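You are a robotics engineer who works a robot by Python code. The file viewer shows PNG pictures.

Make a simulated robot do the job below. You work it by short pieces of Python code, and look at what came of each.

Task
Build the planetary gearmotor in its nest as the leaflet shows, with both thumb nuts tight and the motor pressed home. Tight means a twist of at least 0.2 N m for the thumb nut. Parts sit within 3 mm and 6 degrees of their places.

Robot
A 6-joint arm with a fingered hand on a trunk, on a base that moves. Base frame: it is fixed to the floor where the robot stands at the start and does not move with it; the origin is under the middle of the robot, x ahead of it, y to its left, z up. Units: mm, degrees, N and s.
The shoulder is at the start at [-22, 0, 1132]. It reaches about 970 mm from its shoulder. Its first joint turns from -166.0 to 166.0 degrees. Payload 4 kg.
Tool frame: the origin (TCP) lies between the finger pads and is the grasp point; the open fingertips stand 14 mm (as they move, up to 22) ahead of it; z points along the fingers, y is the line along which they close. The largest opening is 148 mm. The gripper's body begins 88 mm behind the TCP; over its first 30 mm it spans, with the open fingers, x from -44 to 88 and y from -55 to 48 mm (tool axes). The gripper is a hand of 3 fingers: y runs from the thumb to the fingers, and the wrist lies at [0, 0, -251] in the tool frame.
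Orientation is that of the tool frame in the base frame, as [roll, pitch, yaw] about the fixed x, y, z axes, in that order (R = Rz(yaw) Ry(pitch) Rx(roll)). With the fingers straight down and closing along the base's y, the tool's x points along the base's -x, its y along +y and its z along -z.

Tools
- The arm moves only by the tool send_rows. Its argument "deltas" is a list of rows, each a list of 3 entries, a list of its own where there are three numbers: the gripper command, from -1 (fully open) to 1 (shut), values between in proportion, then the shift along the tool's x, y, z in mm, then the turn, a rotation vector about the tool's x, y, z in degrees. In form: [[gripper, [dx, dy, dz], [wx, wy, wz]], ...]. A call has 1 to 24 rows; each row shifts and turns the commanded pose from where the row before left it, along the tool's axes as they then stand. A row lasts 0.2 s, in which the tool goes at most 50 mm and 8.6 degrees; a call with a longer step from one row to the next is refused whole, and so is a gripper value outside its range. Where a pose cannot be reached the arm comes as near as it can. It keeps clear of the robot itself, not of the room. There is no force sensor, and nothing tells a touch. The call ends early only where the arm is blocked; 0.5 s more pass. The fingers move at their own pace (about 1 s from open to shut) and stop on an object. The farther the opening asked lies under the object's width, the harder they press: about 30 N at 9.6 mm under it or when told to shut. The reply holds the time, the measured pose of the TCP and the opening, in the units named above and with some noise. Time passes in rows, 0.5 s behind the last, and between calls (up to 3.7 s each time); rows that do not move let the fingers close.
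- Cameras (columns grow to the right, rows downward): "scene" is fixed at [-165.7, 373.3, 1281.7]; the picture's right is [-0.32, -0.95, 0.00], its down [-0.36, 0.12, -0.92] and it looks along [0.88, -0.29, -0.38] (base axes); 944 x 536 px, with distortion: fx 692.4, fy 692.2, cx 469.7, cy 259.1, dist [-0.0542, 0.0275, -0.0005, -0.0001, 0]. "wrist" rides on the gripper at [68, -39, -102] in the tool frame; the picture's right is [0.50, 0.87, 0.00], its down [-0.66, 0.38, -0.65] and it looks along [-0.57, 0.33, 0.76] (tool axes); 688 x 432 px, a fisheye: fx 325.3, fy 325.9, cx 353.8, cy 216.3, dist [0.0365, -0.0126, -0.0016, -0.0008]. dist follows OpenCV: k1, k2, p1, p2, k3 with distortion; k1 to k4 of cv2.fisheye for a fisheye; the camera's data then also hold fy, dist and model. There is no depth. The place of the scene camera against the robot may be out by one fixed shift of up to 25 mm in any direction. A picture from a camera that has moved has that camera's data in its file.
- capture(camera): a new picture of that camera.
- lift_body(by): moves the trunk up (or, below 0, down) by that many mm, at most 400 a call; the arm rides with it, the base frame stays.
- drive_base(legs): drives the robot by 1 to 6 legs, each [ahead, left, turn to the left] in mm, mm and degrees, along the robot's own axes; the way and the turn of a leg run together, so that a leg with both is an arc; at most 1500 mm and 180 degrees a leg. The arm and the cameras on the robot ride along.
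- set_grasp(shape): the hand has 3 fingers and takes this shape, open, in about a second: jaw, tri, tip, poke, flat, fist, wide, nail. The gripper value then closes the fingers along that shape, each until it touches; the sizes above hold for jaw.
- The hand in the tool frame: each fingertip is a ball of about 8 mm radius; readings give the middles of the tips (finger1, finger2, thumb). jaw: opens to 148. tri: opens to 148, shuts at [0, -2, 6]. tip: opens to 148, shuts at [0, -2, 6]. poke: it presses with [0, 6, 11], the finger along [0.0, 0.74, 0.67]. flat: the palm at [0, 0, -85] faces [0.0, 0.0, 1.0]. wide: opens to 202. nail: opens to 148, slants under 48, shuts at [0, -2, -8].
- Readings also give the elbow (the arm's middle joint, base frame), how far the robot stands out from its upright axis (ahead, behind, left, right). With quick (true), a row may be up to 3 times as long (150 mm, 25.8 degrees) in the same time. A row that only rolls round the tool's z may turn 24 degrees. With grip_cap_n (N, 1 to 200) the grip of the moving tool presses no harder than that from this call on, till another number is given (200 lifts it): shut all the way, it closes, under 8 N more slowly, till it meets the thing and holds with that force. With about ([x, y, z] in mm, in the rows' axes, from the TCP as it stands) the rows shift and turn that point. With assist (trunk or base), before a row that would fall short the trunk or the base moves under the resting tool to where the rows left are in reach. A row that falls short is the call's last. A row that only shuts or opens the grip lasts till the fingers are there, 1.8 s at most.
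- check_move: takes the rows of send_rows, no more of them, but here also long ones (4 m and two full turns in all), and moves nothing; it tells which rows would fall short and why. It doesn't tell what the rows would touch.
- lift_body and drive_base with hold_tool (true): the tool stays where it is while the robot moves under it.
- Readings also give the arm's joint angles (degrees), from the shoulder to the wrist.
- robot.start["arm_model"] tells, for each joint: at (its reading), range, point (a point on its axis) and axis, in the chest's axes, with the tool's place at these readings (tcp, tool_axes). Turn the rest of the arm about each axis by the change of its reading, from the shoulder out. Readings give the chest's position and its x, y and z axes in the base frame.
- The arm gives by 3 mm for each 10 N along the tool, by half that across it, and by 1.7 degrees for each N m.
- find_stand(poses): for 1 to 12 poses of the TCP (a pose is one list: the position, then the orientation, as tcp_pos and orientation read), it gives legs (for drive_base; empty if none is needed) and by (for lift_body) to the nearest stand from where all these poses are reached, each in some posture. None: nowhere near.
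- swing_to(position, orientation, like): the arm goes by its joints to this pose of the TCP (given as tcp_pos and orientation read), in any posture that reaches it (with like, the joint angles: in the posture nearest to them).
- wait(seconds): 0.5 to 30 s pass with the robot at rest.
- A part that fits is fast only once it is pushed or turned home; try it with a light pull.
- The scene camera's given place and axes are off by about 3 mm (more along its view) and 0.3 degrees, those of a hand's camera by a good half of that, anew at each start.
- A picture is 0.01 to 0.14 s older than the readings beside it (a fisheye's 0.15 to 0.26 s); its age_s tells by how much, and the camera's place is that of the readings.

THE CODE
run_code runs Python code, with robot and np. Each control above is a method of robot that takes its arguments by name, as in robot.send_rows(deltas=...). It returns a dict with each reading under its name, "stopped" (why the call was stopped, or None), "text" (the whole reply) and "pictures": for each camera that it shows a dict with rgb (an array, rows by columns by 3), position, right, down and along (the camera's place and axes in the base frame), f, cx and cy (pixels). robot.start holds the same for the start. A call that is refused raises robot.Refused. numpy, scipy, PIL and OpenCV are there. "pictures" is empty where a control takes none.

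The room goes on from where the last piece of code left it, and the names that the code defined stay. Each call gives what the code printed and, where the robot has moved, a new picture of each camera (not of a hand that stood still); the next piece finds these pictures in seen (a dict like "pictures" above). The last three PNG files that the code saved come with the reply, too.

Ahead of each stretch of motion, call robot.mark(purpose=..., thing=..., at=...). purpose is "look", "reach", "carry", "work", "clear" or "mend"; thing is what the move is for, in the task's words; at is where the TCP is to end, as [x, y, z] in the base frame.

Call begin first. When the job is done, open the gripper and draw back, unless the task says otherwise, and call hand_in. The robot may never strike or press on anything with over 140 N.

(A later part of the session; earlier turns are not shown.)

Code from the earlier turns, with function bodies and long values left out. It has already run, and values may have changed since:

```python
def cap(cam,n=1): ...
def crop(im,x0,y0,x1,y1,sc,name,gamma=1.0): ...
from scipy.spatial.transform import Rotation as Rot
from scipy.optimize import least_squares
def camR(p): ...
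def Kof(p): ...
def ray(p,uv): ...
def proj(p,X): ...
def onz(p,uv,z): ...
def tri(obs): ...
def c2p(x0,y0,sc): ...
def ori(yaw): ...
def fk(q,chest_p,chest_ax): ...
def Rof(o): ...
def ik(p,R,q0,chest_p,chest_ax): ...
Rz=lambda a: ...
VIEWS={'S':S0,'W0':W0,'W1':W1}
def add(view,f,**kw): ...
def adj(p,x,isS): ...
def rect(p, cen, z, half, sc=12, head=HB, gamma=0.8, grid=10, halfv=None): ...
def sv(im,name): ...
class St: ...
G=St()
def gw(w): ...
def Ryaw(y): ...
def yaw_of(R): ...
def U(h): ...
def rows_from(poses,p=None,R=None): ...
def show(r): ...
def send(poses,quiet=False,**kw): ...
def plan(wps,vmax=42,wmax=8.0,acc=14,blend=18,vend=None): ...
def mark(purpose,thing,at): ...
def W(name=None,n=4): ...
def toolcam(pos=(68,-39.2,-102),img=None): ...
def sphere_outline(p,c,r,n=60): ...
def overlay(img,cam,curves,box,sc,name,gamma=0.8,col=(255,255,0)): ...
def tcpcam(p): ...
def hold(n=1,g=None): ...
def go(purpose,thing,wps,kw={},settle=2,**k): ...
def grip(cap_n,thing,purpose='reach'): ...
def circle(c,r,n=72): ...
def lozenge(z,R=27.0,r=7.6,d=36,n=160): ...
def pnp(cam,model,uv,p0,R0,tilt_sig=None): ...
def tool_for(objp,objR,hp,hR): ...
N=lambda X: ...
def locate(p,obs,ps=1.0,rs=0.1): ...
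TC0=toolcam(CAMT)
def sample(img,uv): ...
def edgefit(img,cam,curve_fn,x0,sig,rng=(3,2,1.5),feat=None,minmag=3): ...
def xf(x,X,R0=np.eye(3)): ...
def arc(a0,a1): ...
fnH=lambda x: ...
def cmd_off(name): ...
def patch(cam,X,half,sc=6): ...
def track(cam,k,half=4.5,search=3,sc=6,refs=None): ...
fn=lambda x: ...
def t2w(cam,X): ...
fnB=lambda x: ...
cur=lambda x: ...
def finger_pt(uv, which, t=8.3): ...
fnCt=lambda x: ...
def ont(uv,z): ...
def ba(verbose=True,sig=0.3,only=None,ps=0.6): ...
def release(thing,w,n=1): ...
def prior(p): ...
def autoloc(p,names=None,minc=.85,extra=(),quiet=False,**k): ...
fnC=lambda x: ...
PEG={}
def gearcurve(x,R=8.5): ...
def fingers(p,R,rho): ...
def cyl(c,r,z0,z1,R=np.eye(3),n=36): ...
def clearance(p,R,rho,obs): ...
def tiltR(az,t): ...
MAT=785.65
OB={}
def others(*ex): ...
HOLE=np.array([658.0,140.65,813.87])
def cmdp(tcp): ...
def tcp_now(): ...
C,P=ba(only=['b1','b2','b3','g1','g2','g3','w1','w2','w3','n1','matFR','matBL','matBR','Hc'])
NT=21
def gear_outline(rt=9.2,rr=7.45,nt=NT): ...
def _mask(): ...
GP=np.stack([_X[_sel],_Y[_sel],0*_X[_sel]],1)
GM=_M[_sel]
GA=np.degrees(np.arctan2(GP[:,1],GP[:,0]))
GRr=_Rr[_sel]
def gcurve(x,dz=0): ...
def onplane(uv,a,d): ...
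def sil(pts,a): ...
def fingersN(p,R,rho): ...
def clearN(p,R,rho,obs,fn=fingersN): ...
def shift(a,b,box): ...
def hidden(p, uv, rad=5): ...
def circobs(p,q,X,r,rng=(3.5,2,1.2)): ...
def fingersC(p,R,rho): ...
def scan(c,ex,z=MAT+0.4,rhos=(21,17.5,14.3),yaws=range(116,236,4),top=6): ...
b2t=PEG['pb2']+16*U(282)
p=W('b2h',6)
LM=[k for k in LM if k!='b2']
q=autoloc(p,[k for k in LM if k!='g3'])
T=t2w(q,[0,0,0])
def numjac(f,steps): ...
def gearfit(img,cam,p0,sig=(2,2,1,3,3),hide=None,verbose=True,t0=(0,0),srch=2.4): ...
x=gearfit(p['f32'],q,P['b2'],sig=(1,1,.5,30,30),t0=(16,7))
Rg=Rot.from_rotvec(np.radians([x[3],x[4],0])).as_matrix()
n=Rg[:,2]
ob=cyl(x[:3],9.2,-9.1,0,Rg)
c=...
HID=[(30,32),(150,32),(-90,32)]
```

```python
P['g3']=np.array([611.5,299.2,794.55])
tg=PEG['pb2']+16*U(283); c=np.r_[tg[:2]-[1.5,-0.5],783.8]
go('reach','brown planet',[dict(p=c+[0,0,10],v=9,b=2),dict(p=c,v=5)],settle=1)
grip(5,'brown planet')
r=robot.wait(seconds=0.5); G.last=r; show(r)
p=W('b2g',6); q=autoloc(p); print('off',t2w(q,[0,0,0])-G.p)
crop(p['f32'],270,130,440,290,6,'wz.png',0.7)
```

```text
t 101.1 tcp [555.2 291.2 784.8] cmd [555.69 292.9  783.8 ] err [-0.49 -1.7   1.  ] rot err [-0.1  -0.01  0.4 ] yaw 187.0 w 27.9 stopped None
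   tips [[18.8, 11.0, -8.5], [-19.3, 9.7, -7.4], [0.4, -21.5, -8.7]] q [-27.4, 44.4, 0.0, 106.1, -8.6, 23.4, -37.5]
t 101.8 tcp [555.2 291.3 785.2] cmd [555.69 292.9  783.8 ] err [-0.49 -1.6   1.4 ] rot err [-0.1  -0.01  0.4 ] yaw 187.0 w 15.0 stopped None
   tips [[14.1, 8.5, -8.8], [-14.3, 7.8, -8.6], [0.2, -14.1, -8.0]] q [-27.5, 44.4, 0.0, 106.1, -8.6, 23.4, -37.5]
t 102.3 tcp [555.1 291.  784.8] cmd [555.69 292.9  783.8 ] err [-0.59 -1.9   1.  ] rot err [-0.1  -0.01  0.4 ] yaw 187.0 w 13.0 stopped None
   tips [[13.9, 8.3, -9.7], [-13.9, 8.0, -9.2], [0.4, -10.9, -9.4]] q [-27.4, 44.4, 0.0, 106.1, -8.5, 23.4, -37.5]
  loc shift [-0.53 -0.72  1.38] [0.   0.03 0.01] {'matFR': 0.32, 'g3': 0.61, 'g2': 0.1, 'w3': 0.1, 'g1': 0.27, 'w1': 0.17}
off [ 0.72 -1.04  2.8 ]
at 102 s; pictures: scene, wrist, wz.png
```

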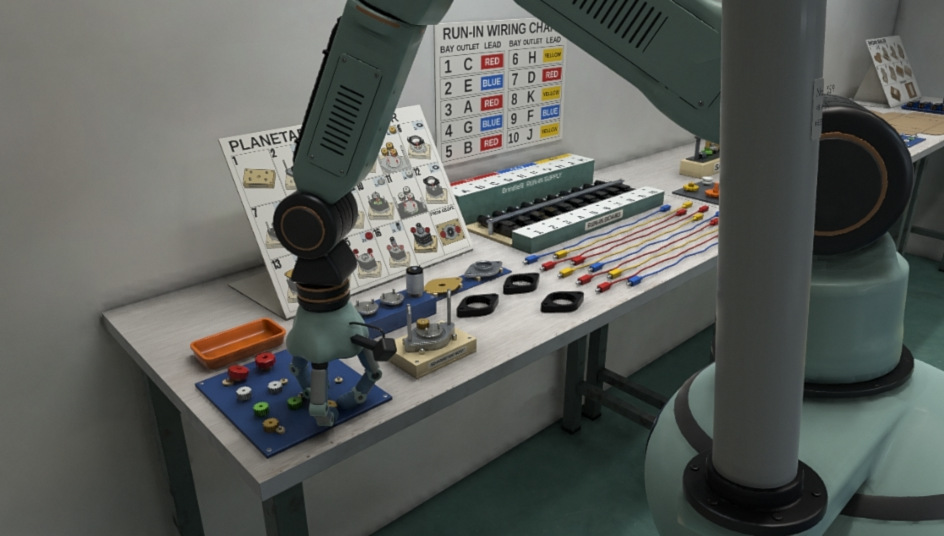

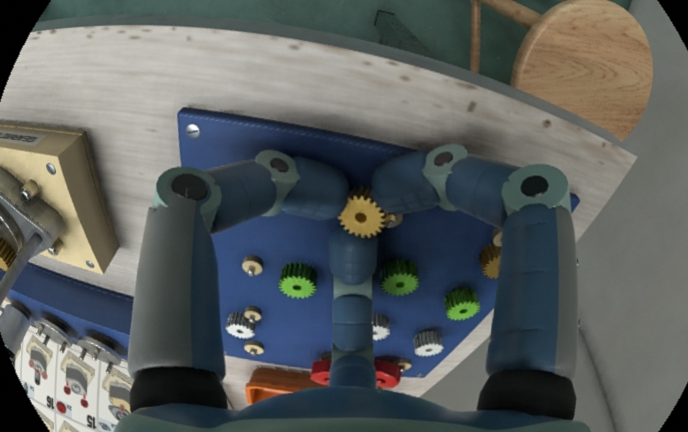

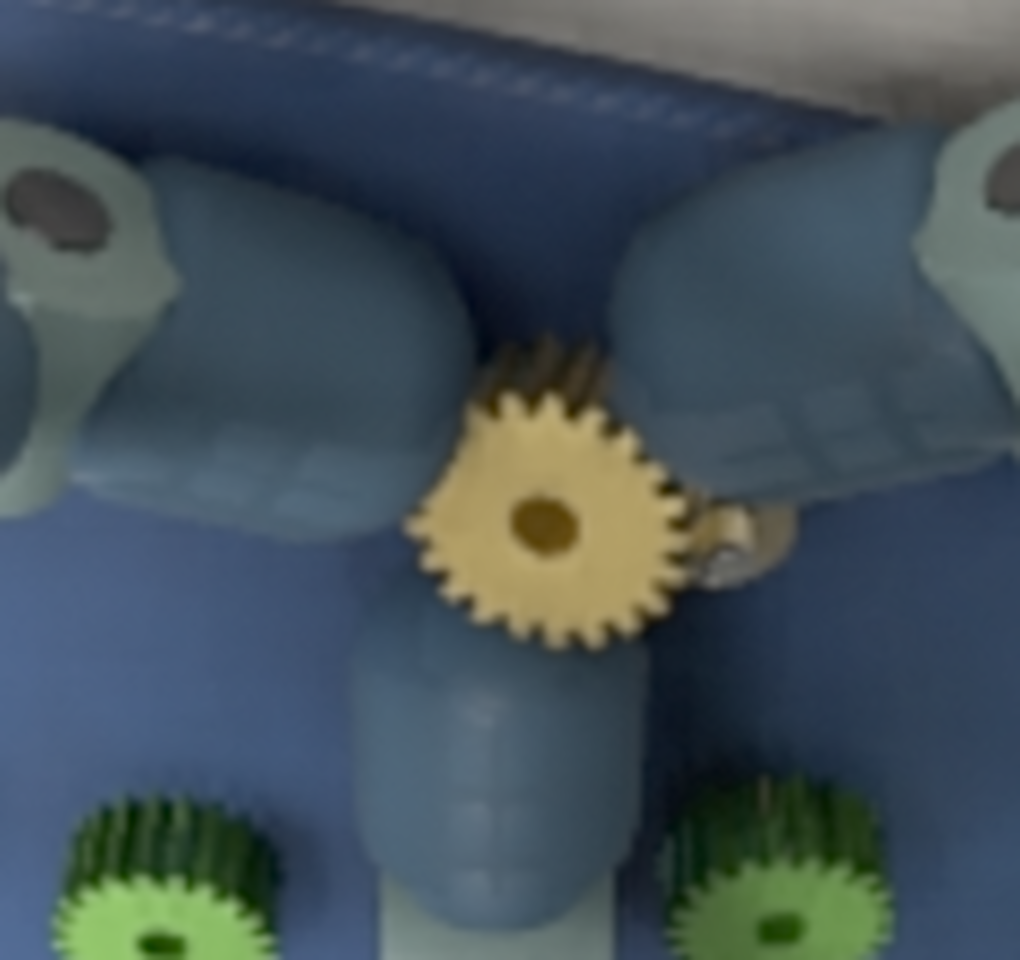

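```python
x=gearfit(p['f32'],TC0,ont(np.array([360.7,217.3]),-10),sig=(2,2,1.5,30,30),hide=[(-90,30)],t0=(10,0))
Rg=Rot.from_rotvec(np.radians([x[3],x[4],0])).as_matrix(); n=-Rg[:,2]; print(n,'world',G.R@n, t2w(q,x[:3]), t2w(q,x[:3]-9.1*n), PEG['pb2'])
x=gearfit(p['f32'],TC0,ont(np.array([360.7,217.3]),-10),sig=(2,2,1.5,30,30),hide=[(-90,30)],t0=(-15,0))
Rg=Rot.from_rotvec(np.radians([x[3],x[4],0])).as_matrix(); n=-Rg[:,2]; print(n,'world',G.R@n, t2w(q,x[:3]), t2w(q,x[:3]-9.1*n))
for d in (19,21,23):
    for a in (270,276,283):
        c=PEG['pb2']+d*U(a); print(d,a,scan(c,['b2'],rhos=(20,17,14.3),yaws=range(176,200,2),top=2),min(clearN(np.r_[c[:2],MAT+.4],G.R,rho,others('b2'),fingersC) for rho in (20,17,14.3)))
```

```text
gear [ -0.4    3.11  -9.32 -16.46   1.25   5.79] rms 0.141
[-0.02 -0.28 -0.96] world [ 0.06 -0.28  0.96] [556.38 295.   795.92] [555.87 297.52 787.19] [553.59 307.99 792.99]
  gear [ -0.41   3.11  -9.31 -16.48   1.24   5.79] rms 0.141
[-0.02 -0.28 -0.96] world [ 0.06 -0.28  0.96] [556.39 295.   795.9 ] [555.88 297.53 787.18]
19 270 [((4.7, 'pb2'), 180), ((4.2, 'pb2'), 182)] (3.0, 'pb2')
19 276 [((4.2, 'pg2'), 186), ((4.2, 'pb2'), 184)] (4.0, 'pg2')
19 283 [((3.1, 'pb2'), 186), ((2.8, 'pb3'), 188)] (3.1, 'pg2')
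21 270 [((5.8, 'g3'), 180), ((5.5, 'pb2'), 182)] (4.4, 'pb2')
21 276 [((5.5, 'pb2'), 184), ((5.4, 'pb3'), 186)] (5.0, 'pb3')
21 283 [((3.9, 'pb2'), 184), ((3.3, 'pb3'), 186)] (2.8, 'pb3')
23 270 [((6.5, 'pb2'), 184), ((6.2, 'g3'), 182)] (5.8, 'pb2')
23 276 [((5.3, 'g3'), 184), ((5.2, 'pb3'), 186)] (4.8, 'pb3')
23 283 [((3.1, 'g3'), 184), ((2.8, 'pb3'), 186)] (2.4, 'pb3')
at 102 s; pictures: none, as the robot has not moved
```

```python
p0=G.p.copy(); d=U(276)
mark('mend','brown planet',p0+d*4.5)
send([(p0+[0,0,2]+d*1,G.R,1.0),(p0+[0,0,2.2]+d*4,G.R,1.0),(p0+[0,0,2.2]+d*6.5,G.R,1.0),(p0+[0,0,2.2]+d*6.5,G.R,1.0)],quiet=True)
send([(G.p,G.R,gw(25)),(p0+[0,0,2]+d*4.5,G.R,gw(25)),(p0+d*4.5+[0,0,.3],G.R,gw(25)),(p0+d*4.5+[0,0,.3],G.R,gw(25))],grip_cap_n=200)
p=W('b2f',4); q=autoloc(p); print('off',t2w(q,[0,0,0])-G.p)
crop(p['f32'],270,130,440,290,6,'wz.png',0.7)
```

```text
t 105.0 tcp [554.8 286.5 785.6] cmd [556.16 288.43 784.1 ] err [-1.36 -1.93  1.5 ] rot err [-0.1  -0.01  0.4 ] yaw 187.0 w 25.6 stopped None
   tips [[18.5, 9.4, -8.1], [-18.0, 10.2, -9.1], [0.0, -19.0, -7.9]] q [-27.0, 44.1, 0.0, 106.8, -8.6, 23.0, -37.8]
  loc shift [-0.03 -0.47  1.27] [-0.1   0.02 -0.04] {'matFR': 0.26, 'g3': 0.49, 'g2': 0.05, 'w3': 0.18, 'g1': 0.12, 'w1': 0.25}
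off [ 1.28 -0.73  2.75]
at 105 s; pictures: scene, wrist, wz.png
```

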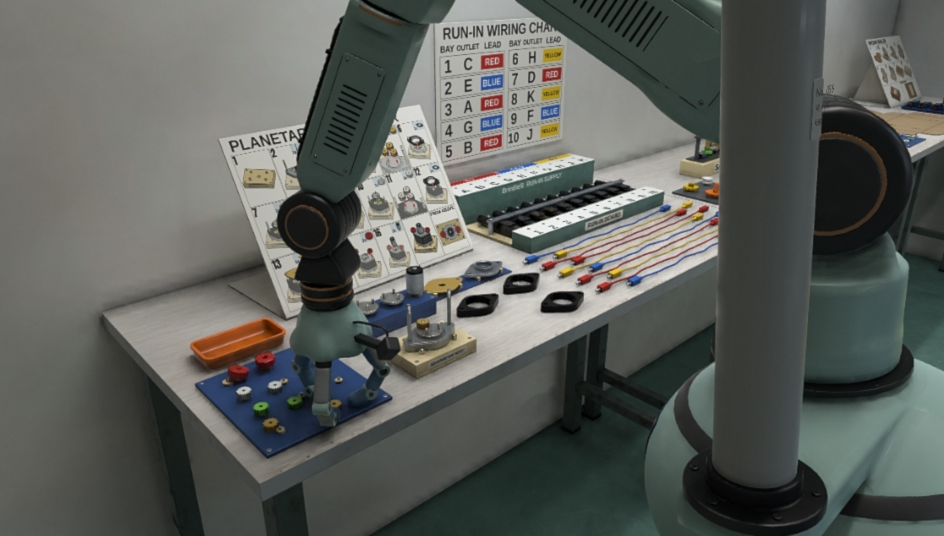

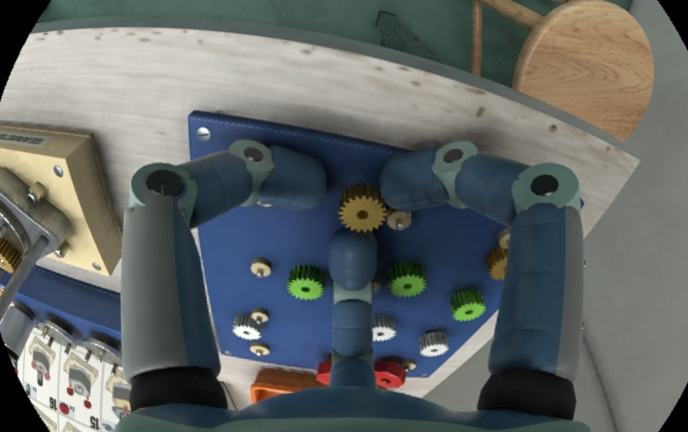

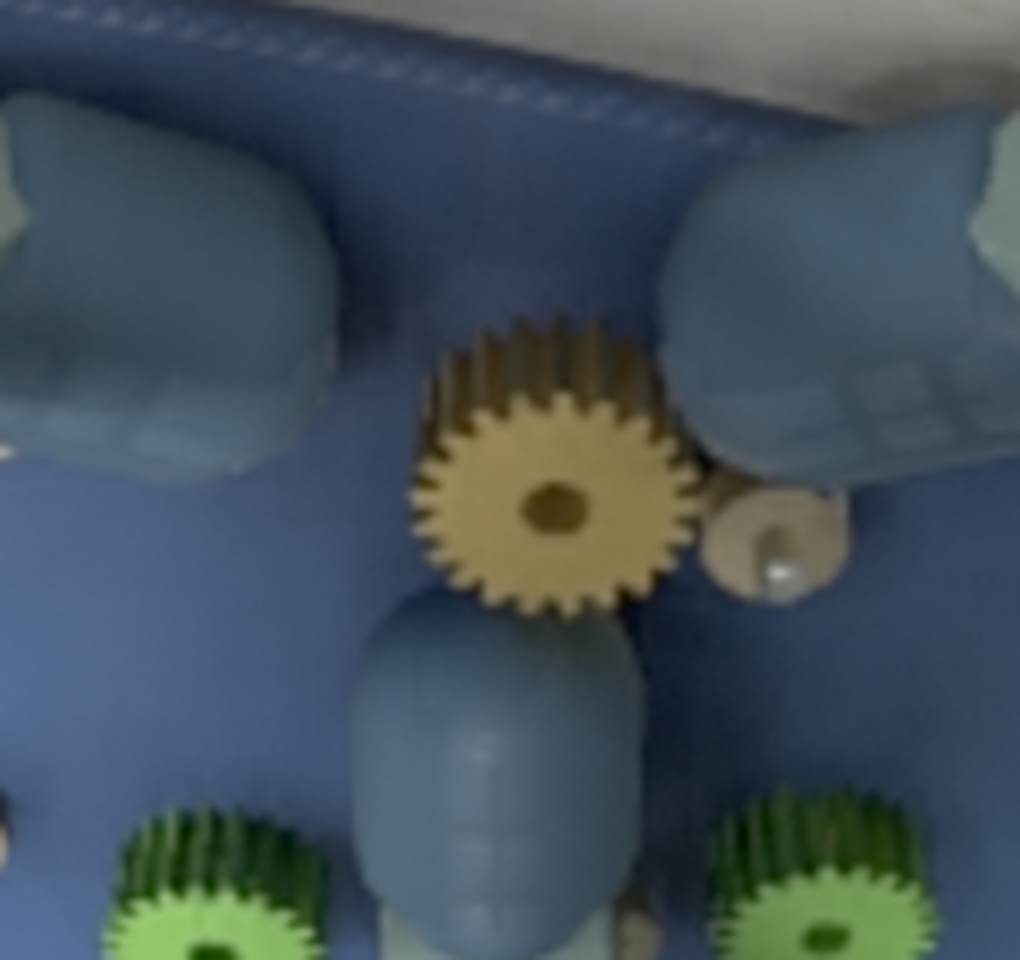

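```python
x=gearfit(p['f32'],q,np.array(onz(q,np.array([[362.2,214.4]]),794.7)).ravel(),sig=(2,2,.2,3,3))
T=t2w(q,[0,0,0]); d=x[:3]-T; print(G.R.T@d, np.linalg.norm(x[:2]-PEG['pb2'][:2]))
print([clearN(np.r_[x[:2],MAT+.4],G.R,rho,others('b2'),fingersC) for rho in (20,17,14.3)])
dd=np.r_[d[:2],0]*0.85; p0=G.p.copy()
mark('mend','brown planet',p0+dd)
send([(p0+dd*.3+[0,0,1.5],G.R,G.g),(p0+dd+[0,0,1.5],G.R,G.g),(p0+dd+[0,0,-.2],G.R,G.g)],quiet=True)
grip(5,'brown planet')
r=robot.wait(seconds=0.5); G.last=r; show(r)
mark('carry','brown planet',G.p+[0,0,16]); pp=G.p.copy()
send([(pp+[0,0,8],G.R,1.0),(pp+[0,0,16],G.R,1.0),(pp+[0,0,16],G.R,1.0)])
p=W('b2l',4); crop(p['f32'],270,130,440,290,5,'wz.png',0.7)
xg=gearfit(p['f32'],TC0,np.array([0,0,-8.2]),sig=(2,2,.5,10,10),hide=HID)
```

```text
gear [556.95 291.41 794.65  -0.08   0.85  10.04] rms 0.163
[ 0.04  3.75 -7.8 ] 16.917843060439548
[(2.2, 'pg2'), (3.5, 'pb2'), (2.4, 'pb2')]
t 106.5 tcp [555.4 290.4 786.4] cmd [555.74 291.59 783.9 ] err [-0.34 -1.19  2.5 ] rot err [-0.1  -0.01  0.4 ] yaw 187.0 w 13.2 stopped None
   tips [[12.8, 8.3, -8.4], [-13.7, 8.5, -7.3], [0.3, -14.7, -7.3]] q [-27.3, 44.3, 0.0, 106.3, -8.5, 23.3, -37.7]
t 107.0 tcp [555.4 290.3 785.9] cmd [555.74 291.59 783.9 ] err [-0.34 -1.29  2.  ] rot err [-0.1  -0.01  0.4 ] yaw 187.0 w 13.3 stopped None
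   tips [[12.6, 6.9, -9.1], [-12.9, 7.0, -9.3], [0.7, -14.2, -8.7]] q [-27.3, 44.3, 0.0, 106.3, -8.6, 23.3, -37.7]
t 107.8 tcp [555.2 288.7 802. ] cmd [555.74 291.59 799.9 ] err [-0.54 -2.89  2.1 ] rot err [-0.1  -0.01  0.4 ] yaw 187.0 w 12.9 stopped None
   tips [[11.7, 6.8, -7.9], [-12.5, 6.9, -8.8], [0.7, -14.2, -8.7]] q [-27.4, 42.2, 0.0, 107.0, -8.1, 24.6, -38.0]
  gear [-0.24  0.12 -8.27  1.4   0.43  4.91] rms 0.176
at 108 s; pictures: scene, wrist, wz.png
```

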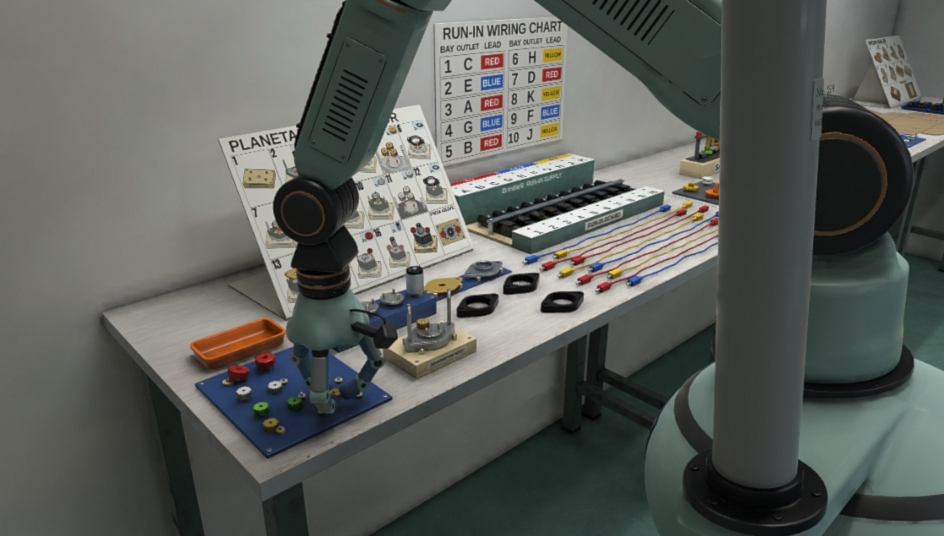

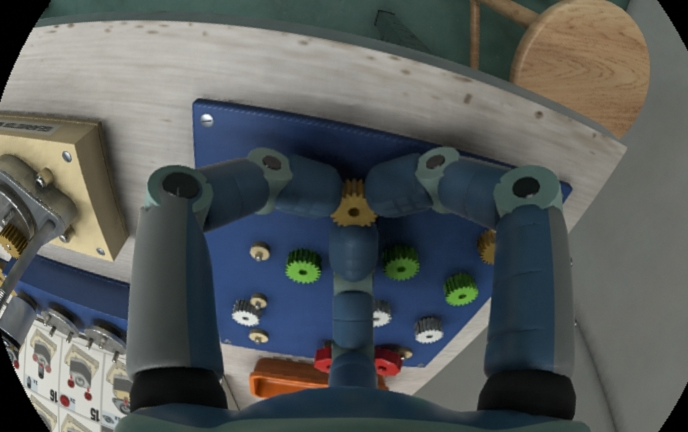

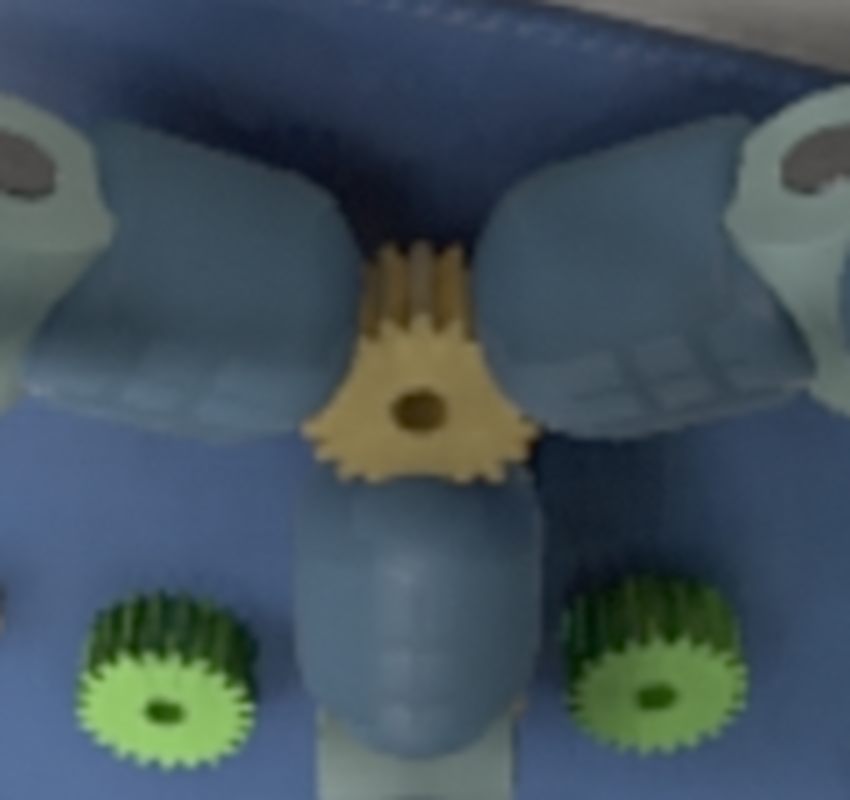

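```python
OB.pop('b2',None)
def carry_to(pin,yaw,xg,zh,thing,off=(1.7,-1.2,1.3),zc=884):
    R=Ryaw(yaw); T=np.r_[pin[:2],zh]-R@np.r_[xg[:2],0]; c=T-np.array(off)
    print('stud clearance',clearN(T-[0,0,20],R,15,{k:OB[k] for k in('studL','studR')}))
    d=c[:2]-G.p[:2]; d/=np.linalg.norm(d)
    return go('carry',thing,[dict(p=np.r_[G.p[:2]+d*25,zc-2],v=26,b=22),dict(p=np.r_[c[:2],zc],yaw=yaw,v=30,b=11),dict(p=c,yaw=yaw,v=16)],settle=3)
carry_to(np.r_[HOLE[:2],0]+13.2*U(145.9)+[.3,.3,0],176,xg,847,'brown planet')
p=W('h2',6); crop(p['f32'],290,100,440,260,7,'wz.png',0.8)
```

```text
stud clearance (5.5, 'studL')
t 110.9 tcp [644.5 147.1 847.9] cmd [645.42 149.45 845.7 ] err [-0.92 -2.35  2.2 ] rot err [0.11 0.09 0.3 ] yaw 176.0 w 0.0 stopped None
   tips [[5.9, 4.2, -6.6], [-5.8, 4.2, -8.1], [0.3, -6.8, -7.4]] q [-7.3, 33.1, 0.0, 114.4, -2.1, 25.5, -52.4]
at 111 s; pictures: scene, wrist, wz.png
```

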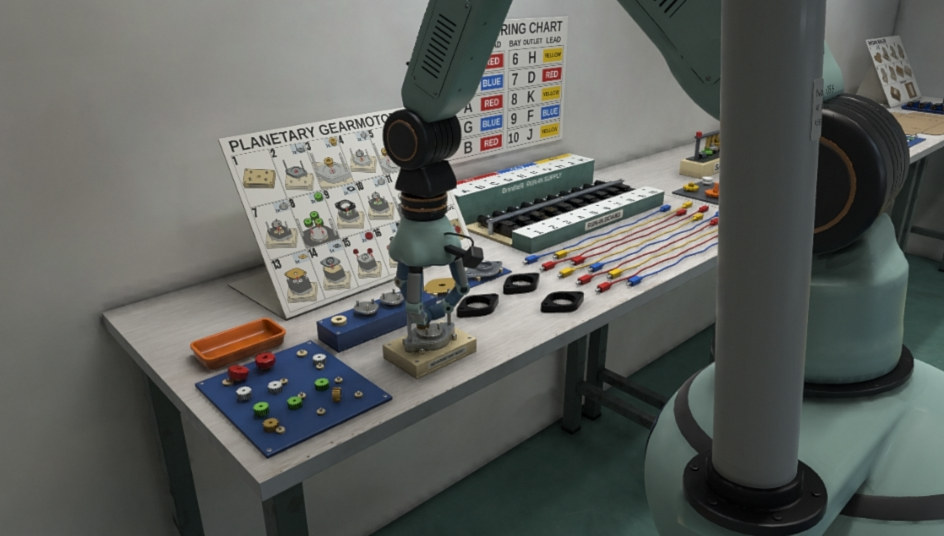

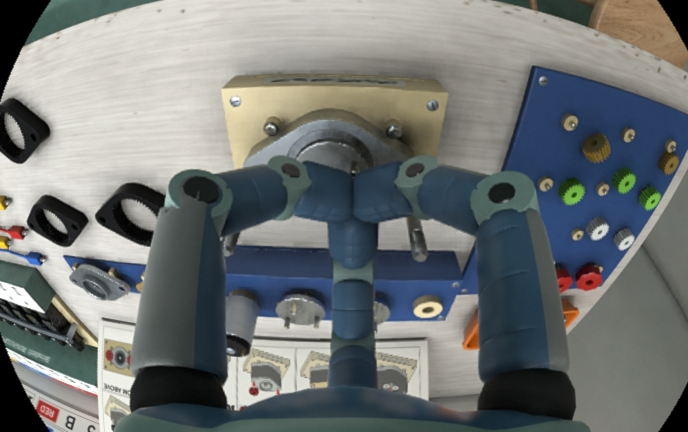

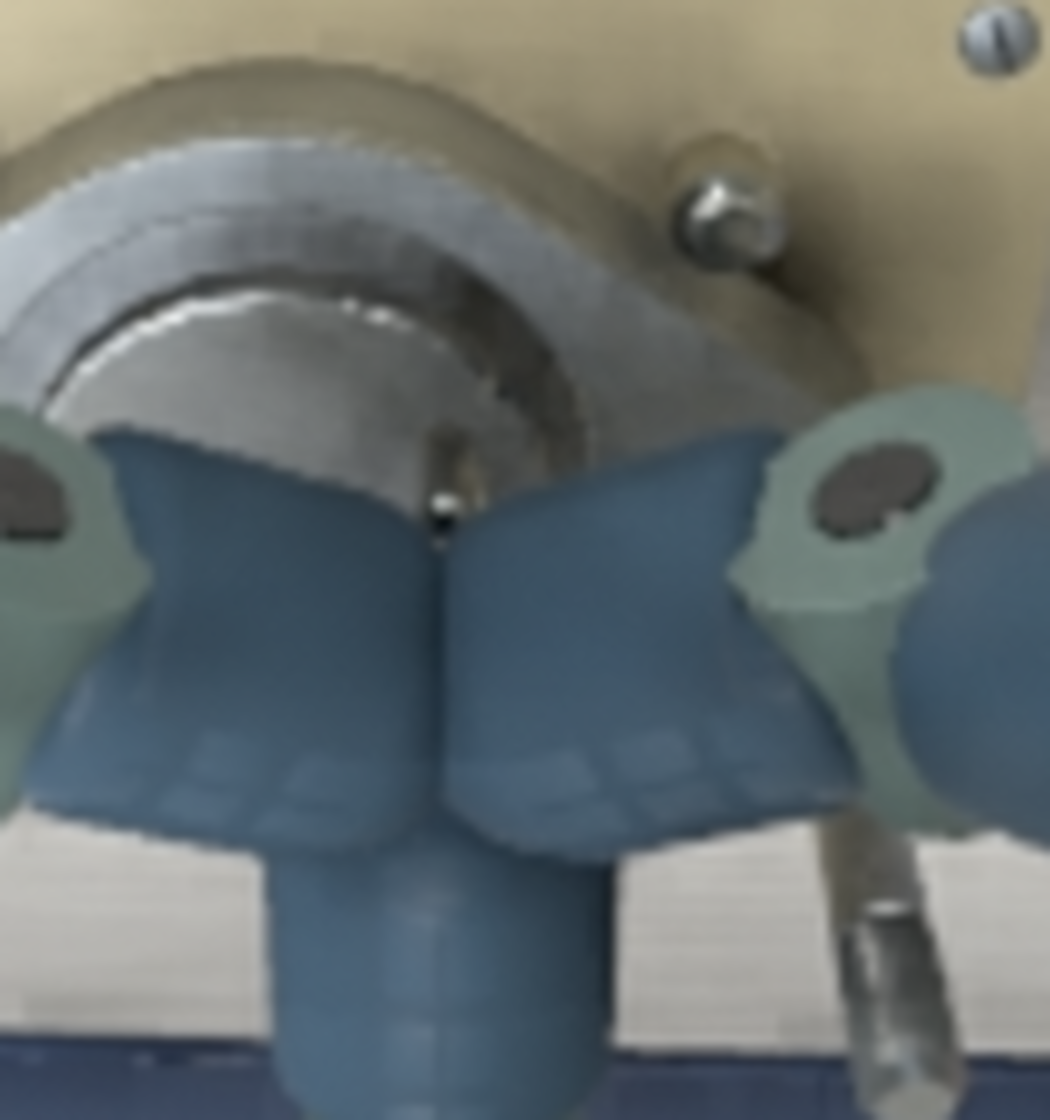

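```python
q=autoloc(p); print('off',t2w(q,[0,0,0])-G.p)
s=cap('scene',6); crop(s['f32'],220,345,400,445,6,'a.png',0.8)
crop(p['f32'],530,100,688,300,6,'b.png',0.8)
print(onz(q,np.array([[596.,148.5]]),MAT+9), onz(C['S'],np.array([[336.5,395.5]]),MAT+9))
for k in ('g1','g2','g3','w1','w2','w3','b1'): 
    t=track(q,k); print(k,None if t is None else (round(t[1],2),t[3].round(2)))
```

```text
loc shift [-0.04 -0.78  0.33] [-0.   -0.01 -0.02] {'nsFR': 0.14, 'nsFL': 0.11, 'bsFL': 0.28, 'matFR': 0.1, 'g3': 0.29, 'g2': 0.17, 'w2': 0.16, 'g1': 0.24, 'w1': 0.26}
off [ 1.22 -1.05  1.68]
[576.88 285.13 794.65] [572.57 285.47 794.65]
g1 (0.99, array([-0.1 , -0.33]))
g2 (0.99, array([ 0.08, -0.18]))
g3 (0.99, array([-0.18,  0.14]))
w1 (0.99, array([0.05, 0.51]))
w2 (0.99, array([ 0.12, -0.08]))
w3 None
b1 (0.76, array([-0.06,  0.59]))
at 111 s; pictures: a.png, b.png
```

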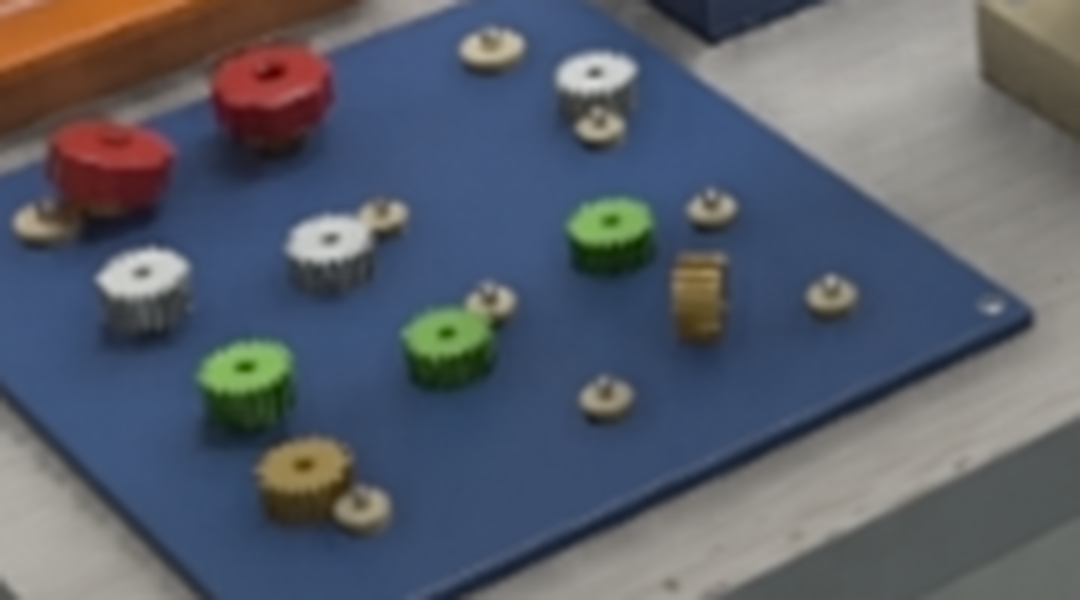

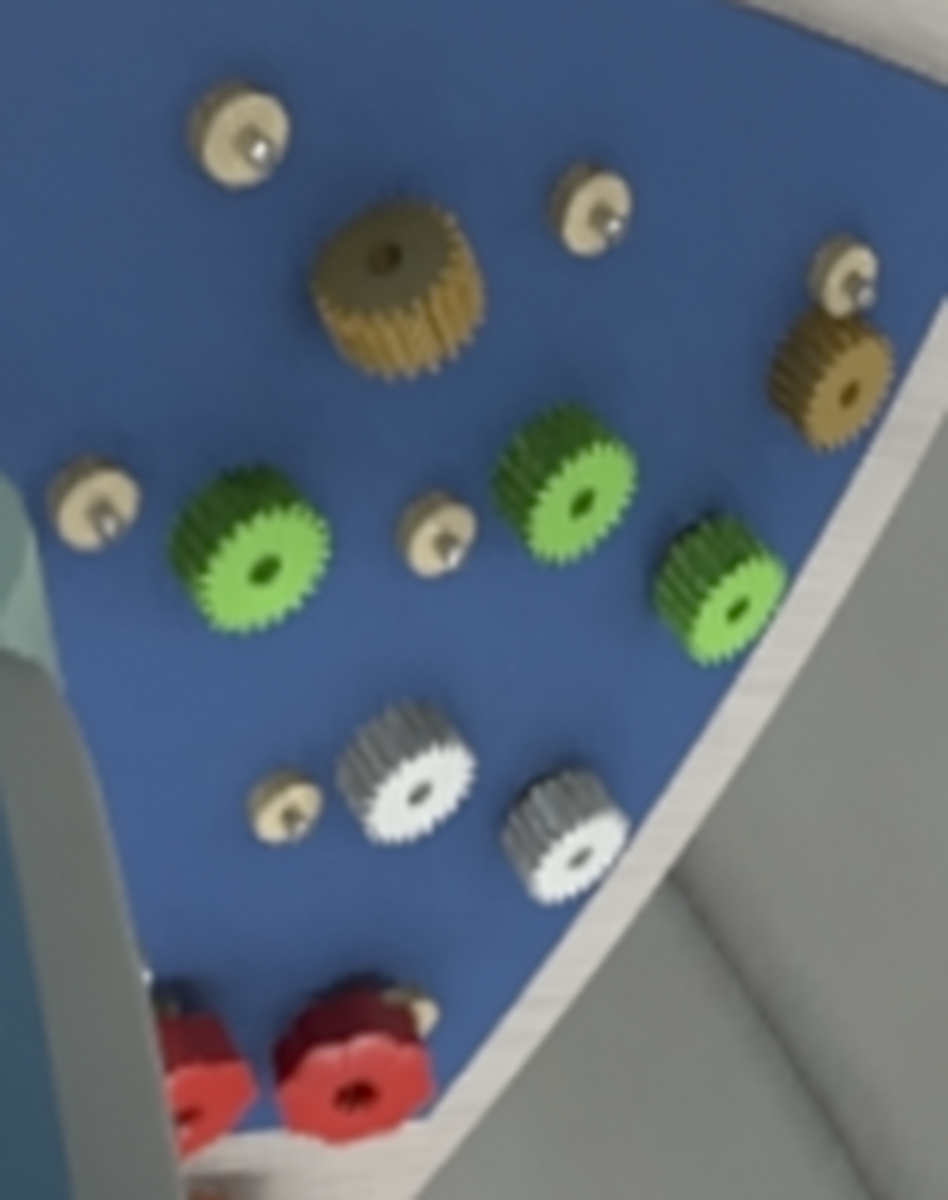

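```python
def ring3(c,ax,r,n=60):
    a=np.cross(ax,[0,0,1.]); a/=np.linalg.norm(a); b=np.cross(ax,a); t=np.linspace(0,2*np.pi,n,endpoint=False)
    return c+r*(np.cos(t)[:,None]*a+np.sin(t)[:,None]*b)
f1=c2p(530,100,6); f2=c2p(220,345,6)
def cv(x0,y0,sc,pts): return (np.array(pts,float)+.5)/sc-.5+[x0,y0]
silW=cv(530,100,6,[(400,199),(455,213),(483,275),(478,330),(445,366),(395,380),(350,358),(318,312),(313,275),(345,225)])
silS=cv(220,345,6,[(673,275),(673,320),(700,253),(728,275),(728,320),(700,344)])
bore=cv(530,100,6,[(386,256)])[0]
from scipy.spatial import ConvexHull
def hulld(cam,X,uv):
    h=ConvexHull(proj(cam,X)); return (uv@h.equations[:,:2].T+h.equations[:,2]).max(1)
def res(x):
    c=x[:3];ax=U(x[3]); X=np.vstack([ring3(c+ax*s_*4.5,ax,9.2) for s_ in(1,-1)])
    return np.r_[hulld(q,X,silW)/.3,hulld(C['S'],X,silS)/.5,(proj(q,c+ax*4.5)[0]-bore)/.3]
s_=least_squares(res,[576,285,MAT+9,255]); print(s_.x,s_.x[2]-MAT,s_.fun.round(1))
bs=s_.x.copy()
for sg in (1,-1):
  for ex in (0,3):
    c=bs[:3]+sg*(13.7+ex)*U(bs[3]); print(sg,c,scan(c,[],rhos=(20,17,14.3),top=4))
```

```text
[576.21 285.42 793.99 254.7 ] 8.337429696740287 [-2.6  0.5  0.1 -2.1 -1.2 -0.8 -1.6  2.2 -1.3 -3.9 -0.2 -0.4  0.5  0.6  0.6  0.2  0.9  2.1]
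1 [572.59 272.21 793.99] [((1.9, 'pb2'), 132), ((1.4, 'pb3'), 128), ((0.6, 'pb3'), 124), ((-0.2, 'pb3'), 120)]
1 [571.8  269.31 793.99] [((0.0, 'pb3'), 132), ((-0.7, 'pb3'), 128), ((-1.4, 'pb3'), 124), ((-1.4, 'pb2'), 136)]
-1 [579.83 298.63 793.99] [((-3.6, 'pg2'), 220), ((-4.1, 'g3'), 176), ((-4.3, 'pb2'), 180), ((-4.5, 'pg2'), 204)]
-1 [580.62 301.53 793.99] [((-2.4, 'pb3'), 180), ((-3.2, 'pb3'), 176), ((-3.5, 'pb2'), 184), ((-3.7, 'g3'), 172)]
at 111 s; pictures: none, as the robot has not moved
```

```python
OFFM=np.array([1.4,-0.9,1.6])
ball=bs[:3]+15.8*U(75); T0=np.r_[(ball-22*U(100))[:2],MAT+7]
ob=np.vstack([ring3(bs[:3]+U(bs[3])*s,U(bs[3]),r_) for s in(-4.5,0,4.5) for r_ in (3,6,9.2)])
print([clearN(T0+[0,0,z],Ryaw(130),22,{'b2':ob},fingersC) for z in (0,3,6,10)],[clearN(T0+U(255)*s,Ryaw(130),22,OB,fingersC) for s in (0,7,14)])
c=cmdp(T0)
go('mend','brown planet',[dict(p=np.r_[G.p[:2],884],w=20,v=26,b=11),dict(p=np.r_[c[:2]+[18,-38],880],yaw=142,w=28,v=34,b=25),dict(p=c+[0,0,24],yaw=130,w=28,v=28,b=10),dict(p=c,yaw=130,w=28,v=9)],settle=2,kw=dict(grip_cap_n=200))
p=W('b2s',4); q=autoloc(p); print('off',t2w(q,[0,0,0])-G.p)
overlay(p['f32'],q,[ring3(bs[:3]+U(bs[3])*s,U(bs[3]),9.2) for s in(-4.5,4.5)],(280,120,450,280),6,'wz.png')
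```

```text
[(3.3, 'b2'), (3.3, 'b2'), (3.8, 'b2'), (5.5, 'b2')] [(3.2, 'g2'), (3.3, 'pb3'), (5.9, 'pb3')]
t 114.0 tcp [582.2 276.7 792.2] cmd [582.72 279.92 791.05] err [-0.52 -3.22  1.15] rot err [-0.23 -0.19  0.2 ] yaw 130.0 w 27.3 stopped None
   tips [[18.9, 11.2, -7.1], [-18.9, 11.1, -7.6], [0.8, -22.1, -8.4]] q [-24.2, 43.8, 0.0, 105.0, -7.5, 24.9, 15.4]
  loc shift [-0.27 -0.16 -0.06] [-0.04 -0.03 -0.06] {'g3': 0.13, 'w3': 0.08, 'g1': 0.41, 'w1': 0.17, 'b1': 0.17}
off [ 1.59 -0.98  1.85]
at 114 s; pictures: scene, wrist, wz.png
```

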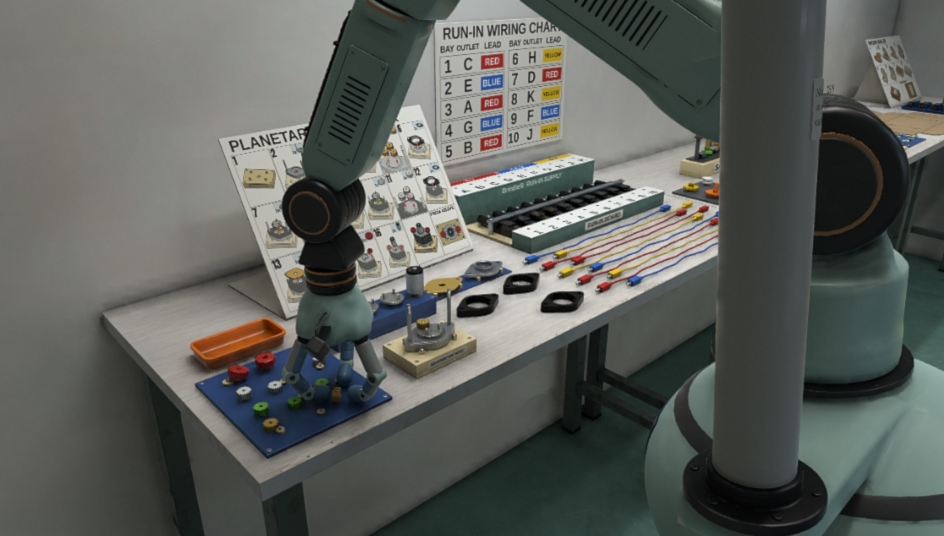

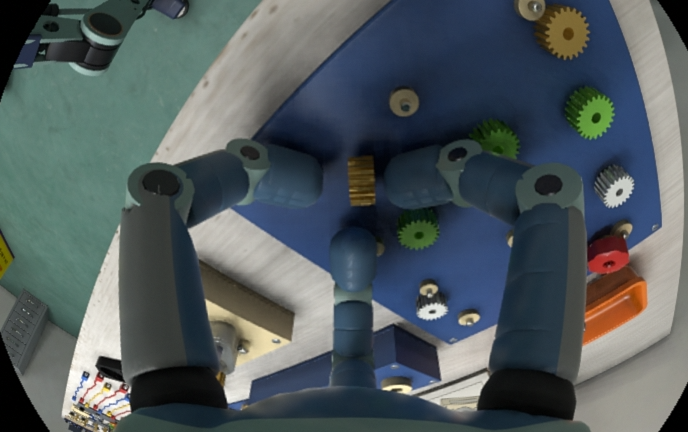

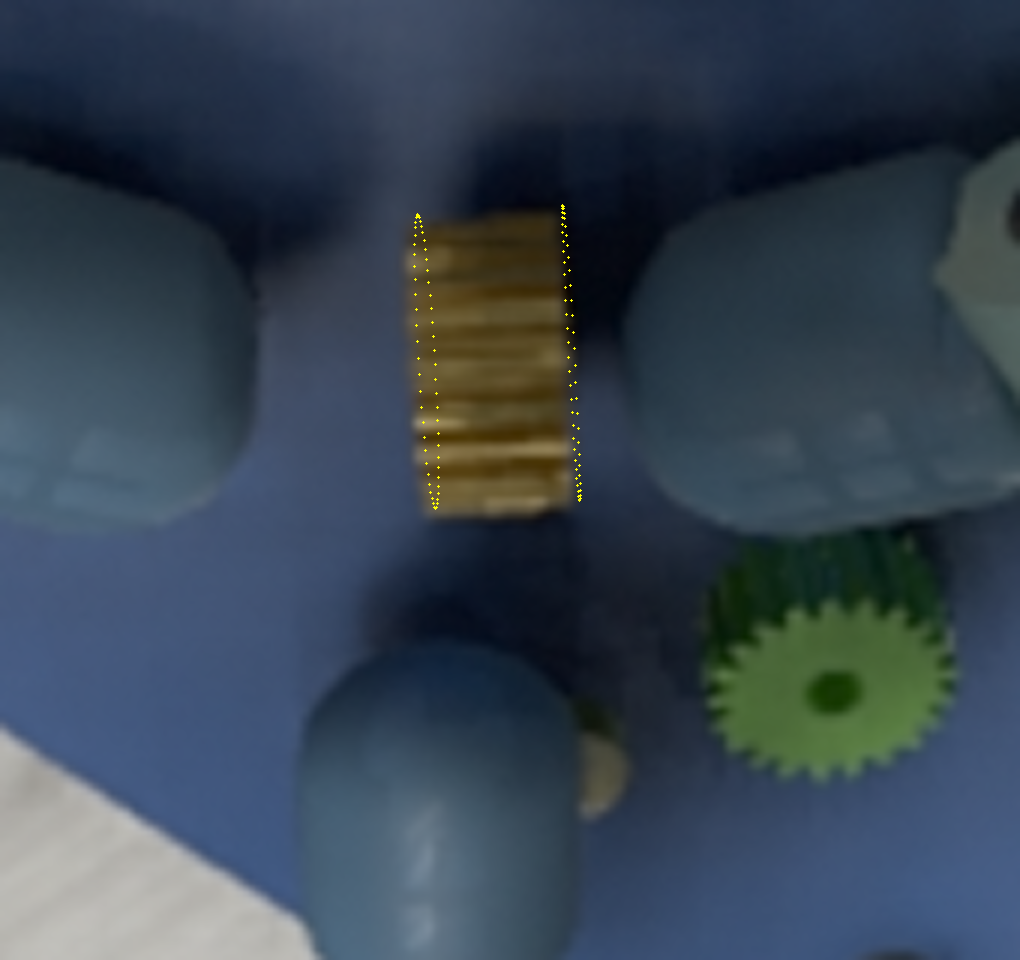

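```python
go('mend','brown planet',[dict(p=G.p+U(254)*14,v=4)],settle=2)
p=W('b2t',4); q=autoloc(p); print('off',t2w(q,[0,0,0])-G.p)
crop(p['f32'],270,110,440,280,6,'wz.png',0.7)
```

```text
t 115.4 tcp [578.3 263.9 791.7] cmd [578.86 266.46 791.05] err [-0.56 -2.56  0.65] rot err [-0.23 -0.19  0.2 ] yaw 130.0 w 27.3 stopped None
   tips [[18.9, 11.2, -7.1], [-18.9, 11.1, -7.6], [0.8, -22.1, -8.4]] q [-23.4, 42.8, 0.0, 107.7, -7.9, 23.1, 15.1]
  loc shift [-0.44 -0.27  0.64] [-0.06 -0.01  0.09] {'g3': 0.27, 'g2': 0.19, 'w3': 0.14, 'g1': 0.28, 'w1': 0.32, 'b1': 0.18}
off [ 1.69 -1.21  2.78]
at 115 s; pictures: scene, wrist, wz.png
```

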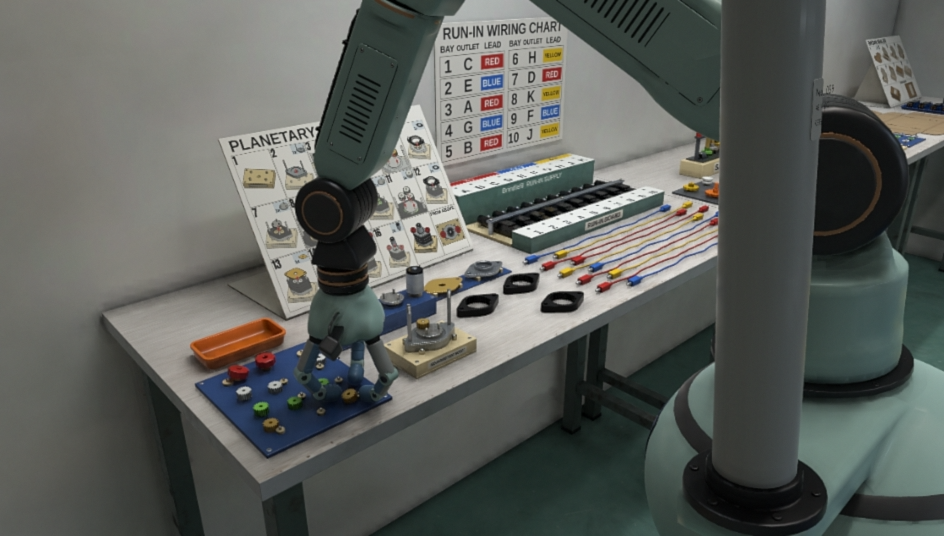

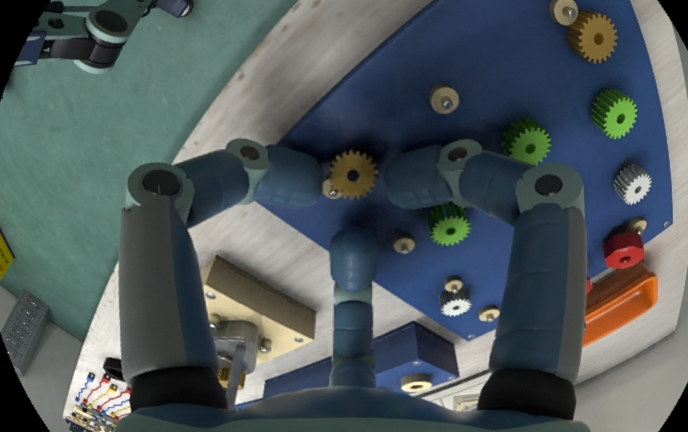

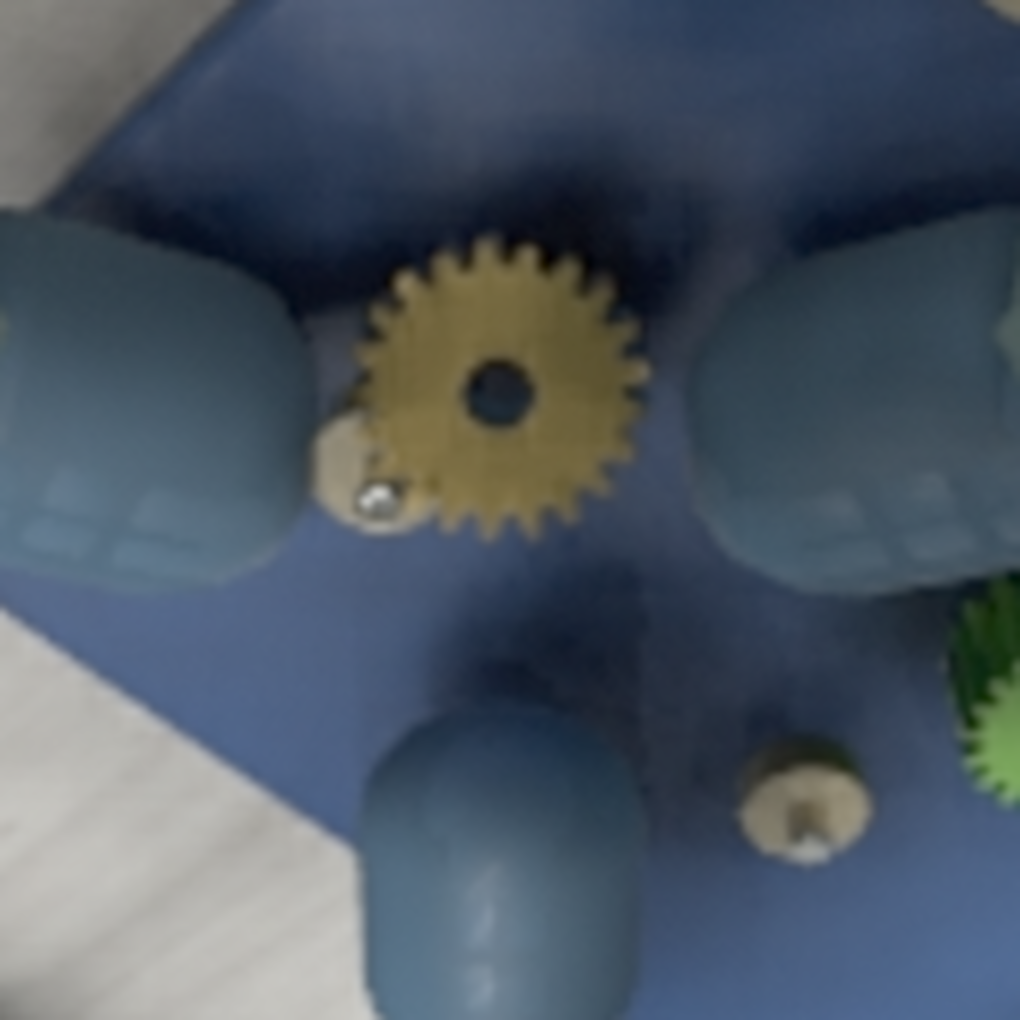

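```python
r=robot.wait(seconds=0.5); G.last=r
p=W('b2t2',4); q=autoloc(p); print('off',t2w(q,[0,0,0])-G.p)
crop(p['f32'],270,110,440,280,6,'wz.png',0.7)
s=cap('scene',6); crop(s['f32'],310,365,400,425,10,'a.png',0.8)
```

```text
loc shift [-0.3  -0.26 -0.25] [-0.01 -0.02  0.03] {'g3': 0.4, 'g2': 0.22, 'w3': 0.15, 'g1': 0.29, 'w1': 0.25, 'b1': 0.15}
off [ 1.76 -1.19  1.83]
at 116 s; pictures: scene, wrist, wz.png, a.png
```

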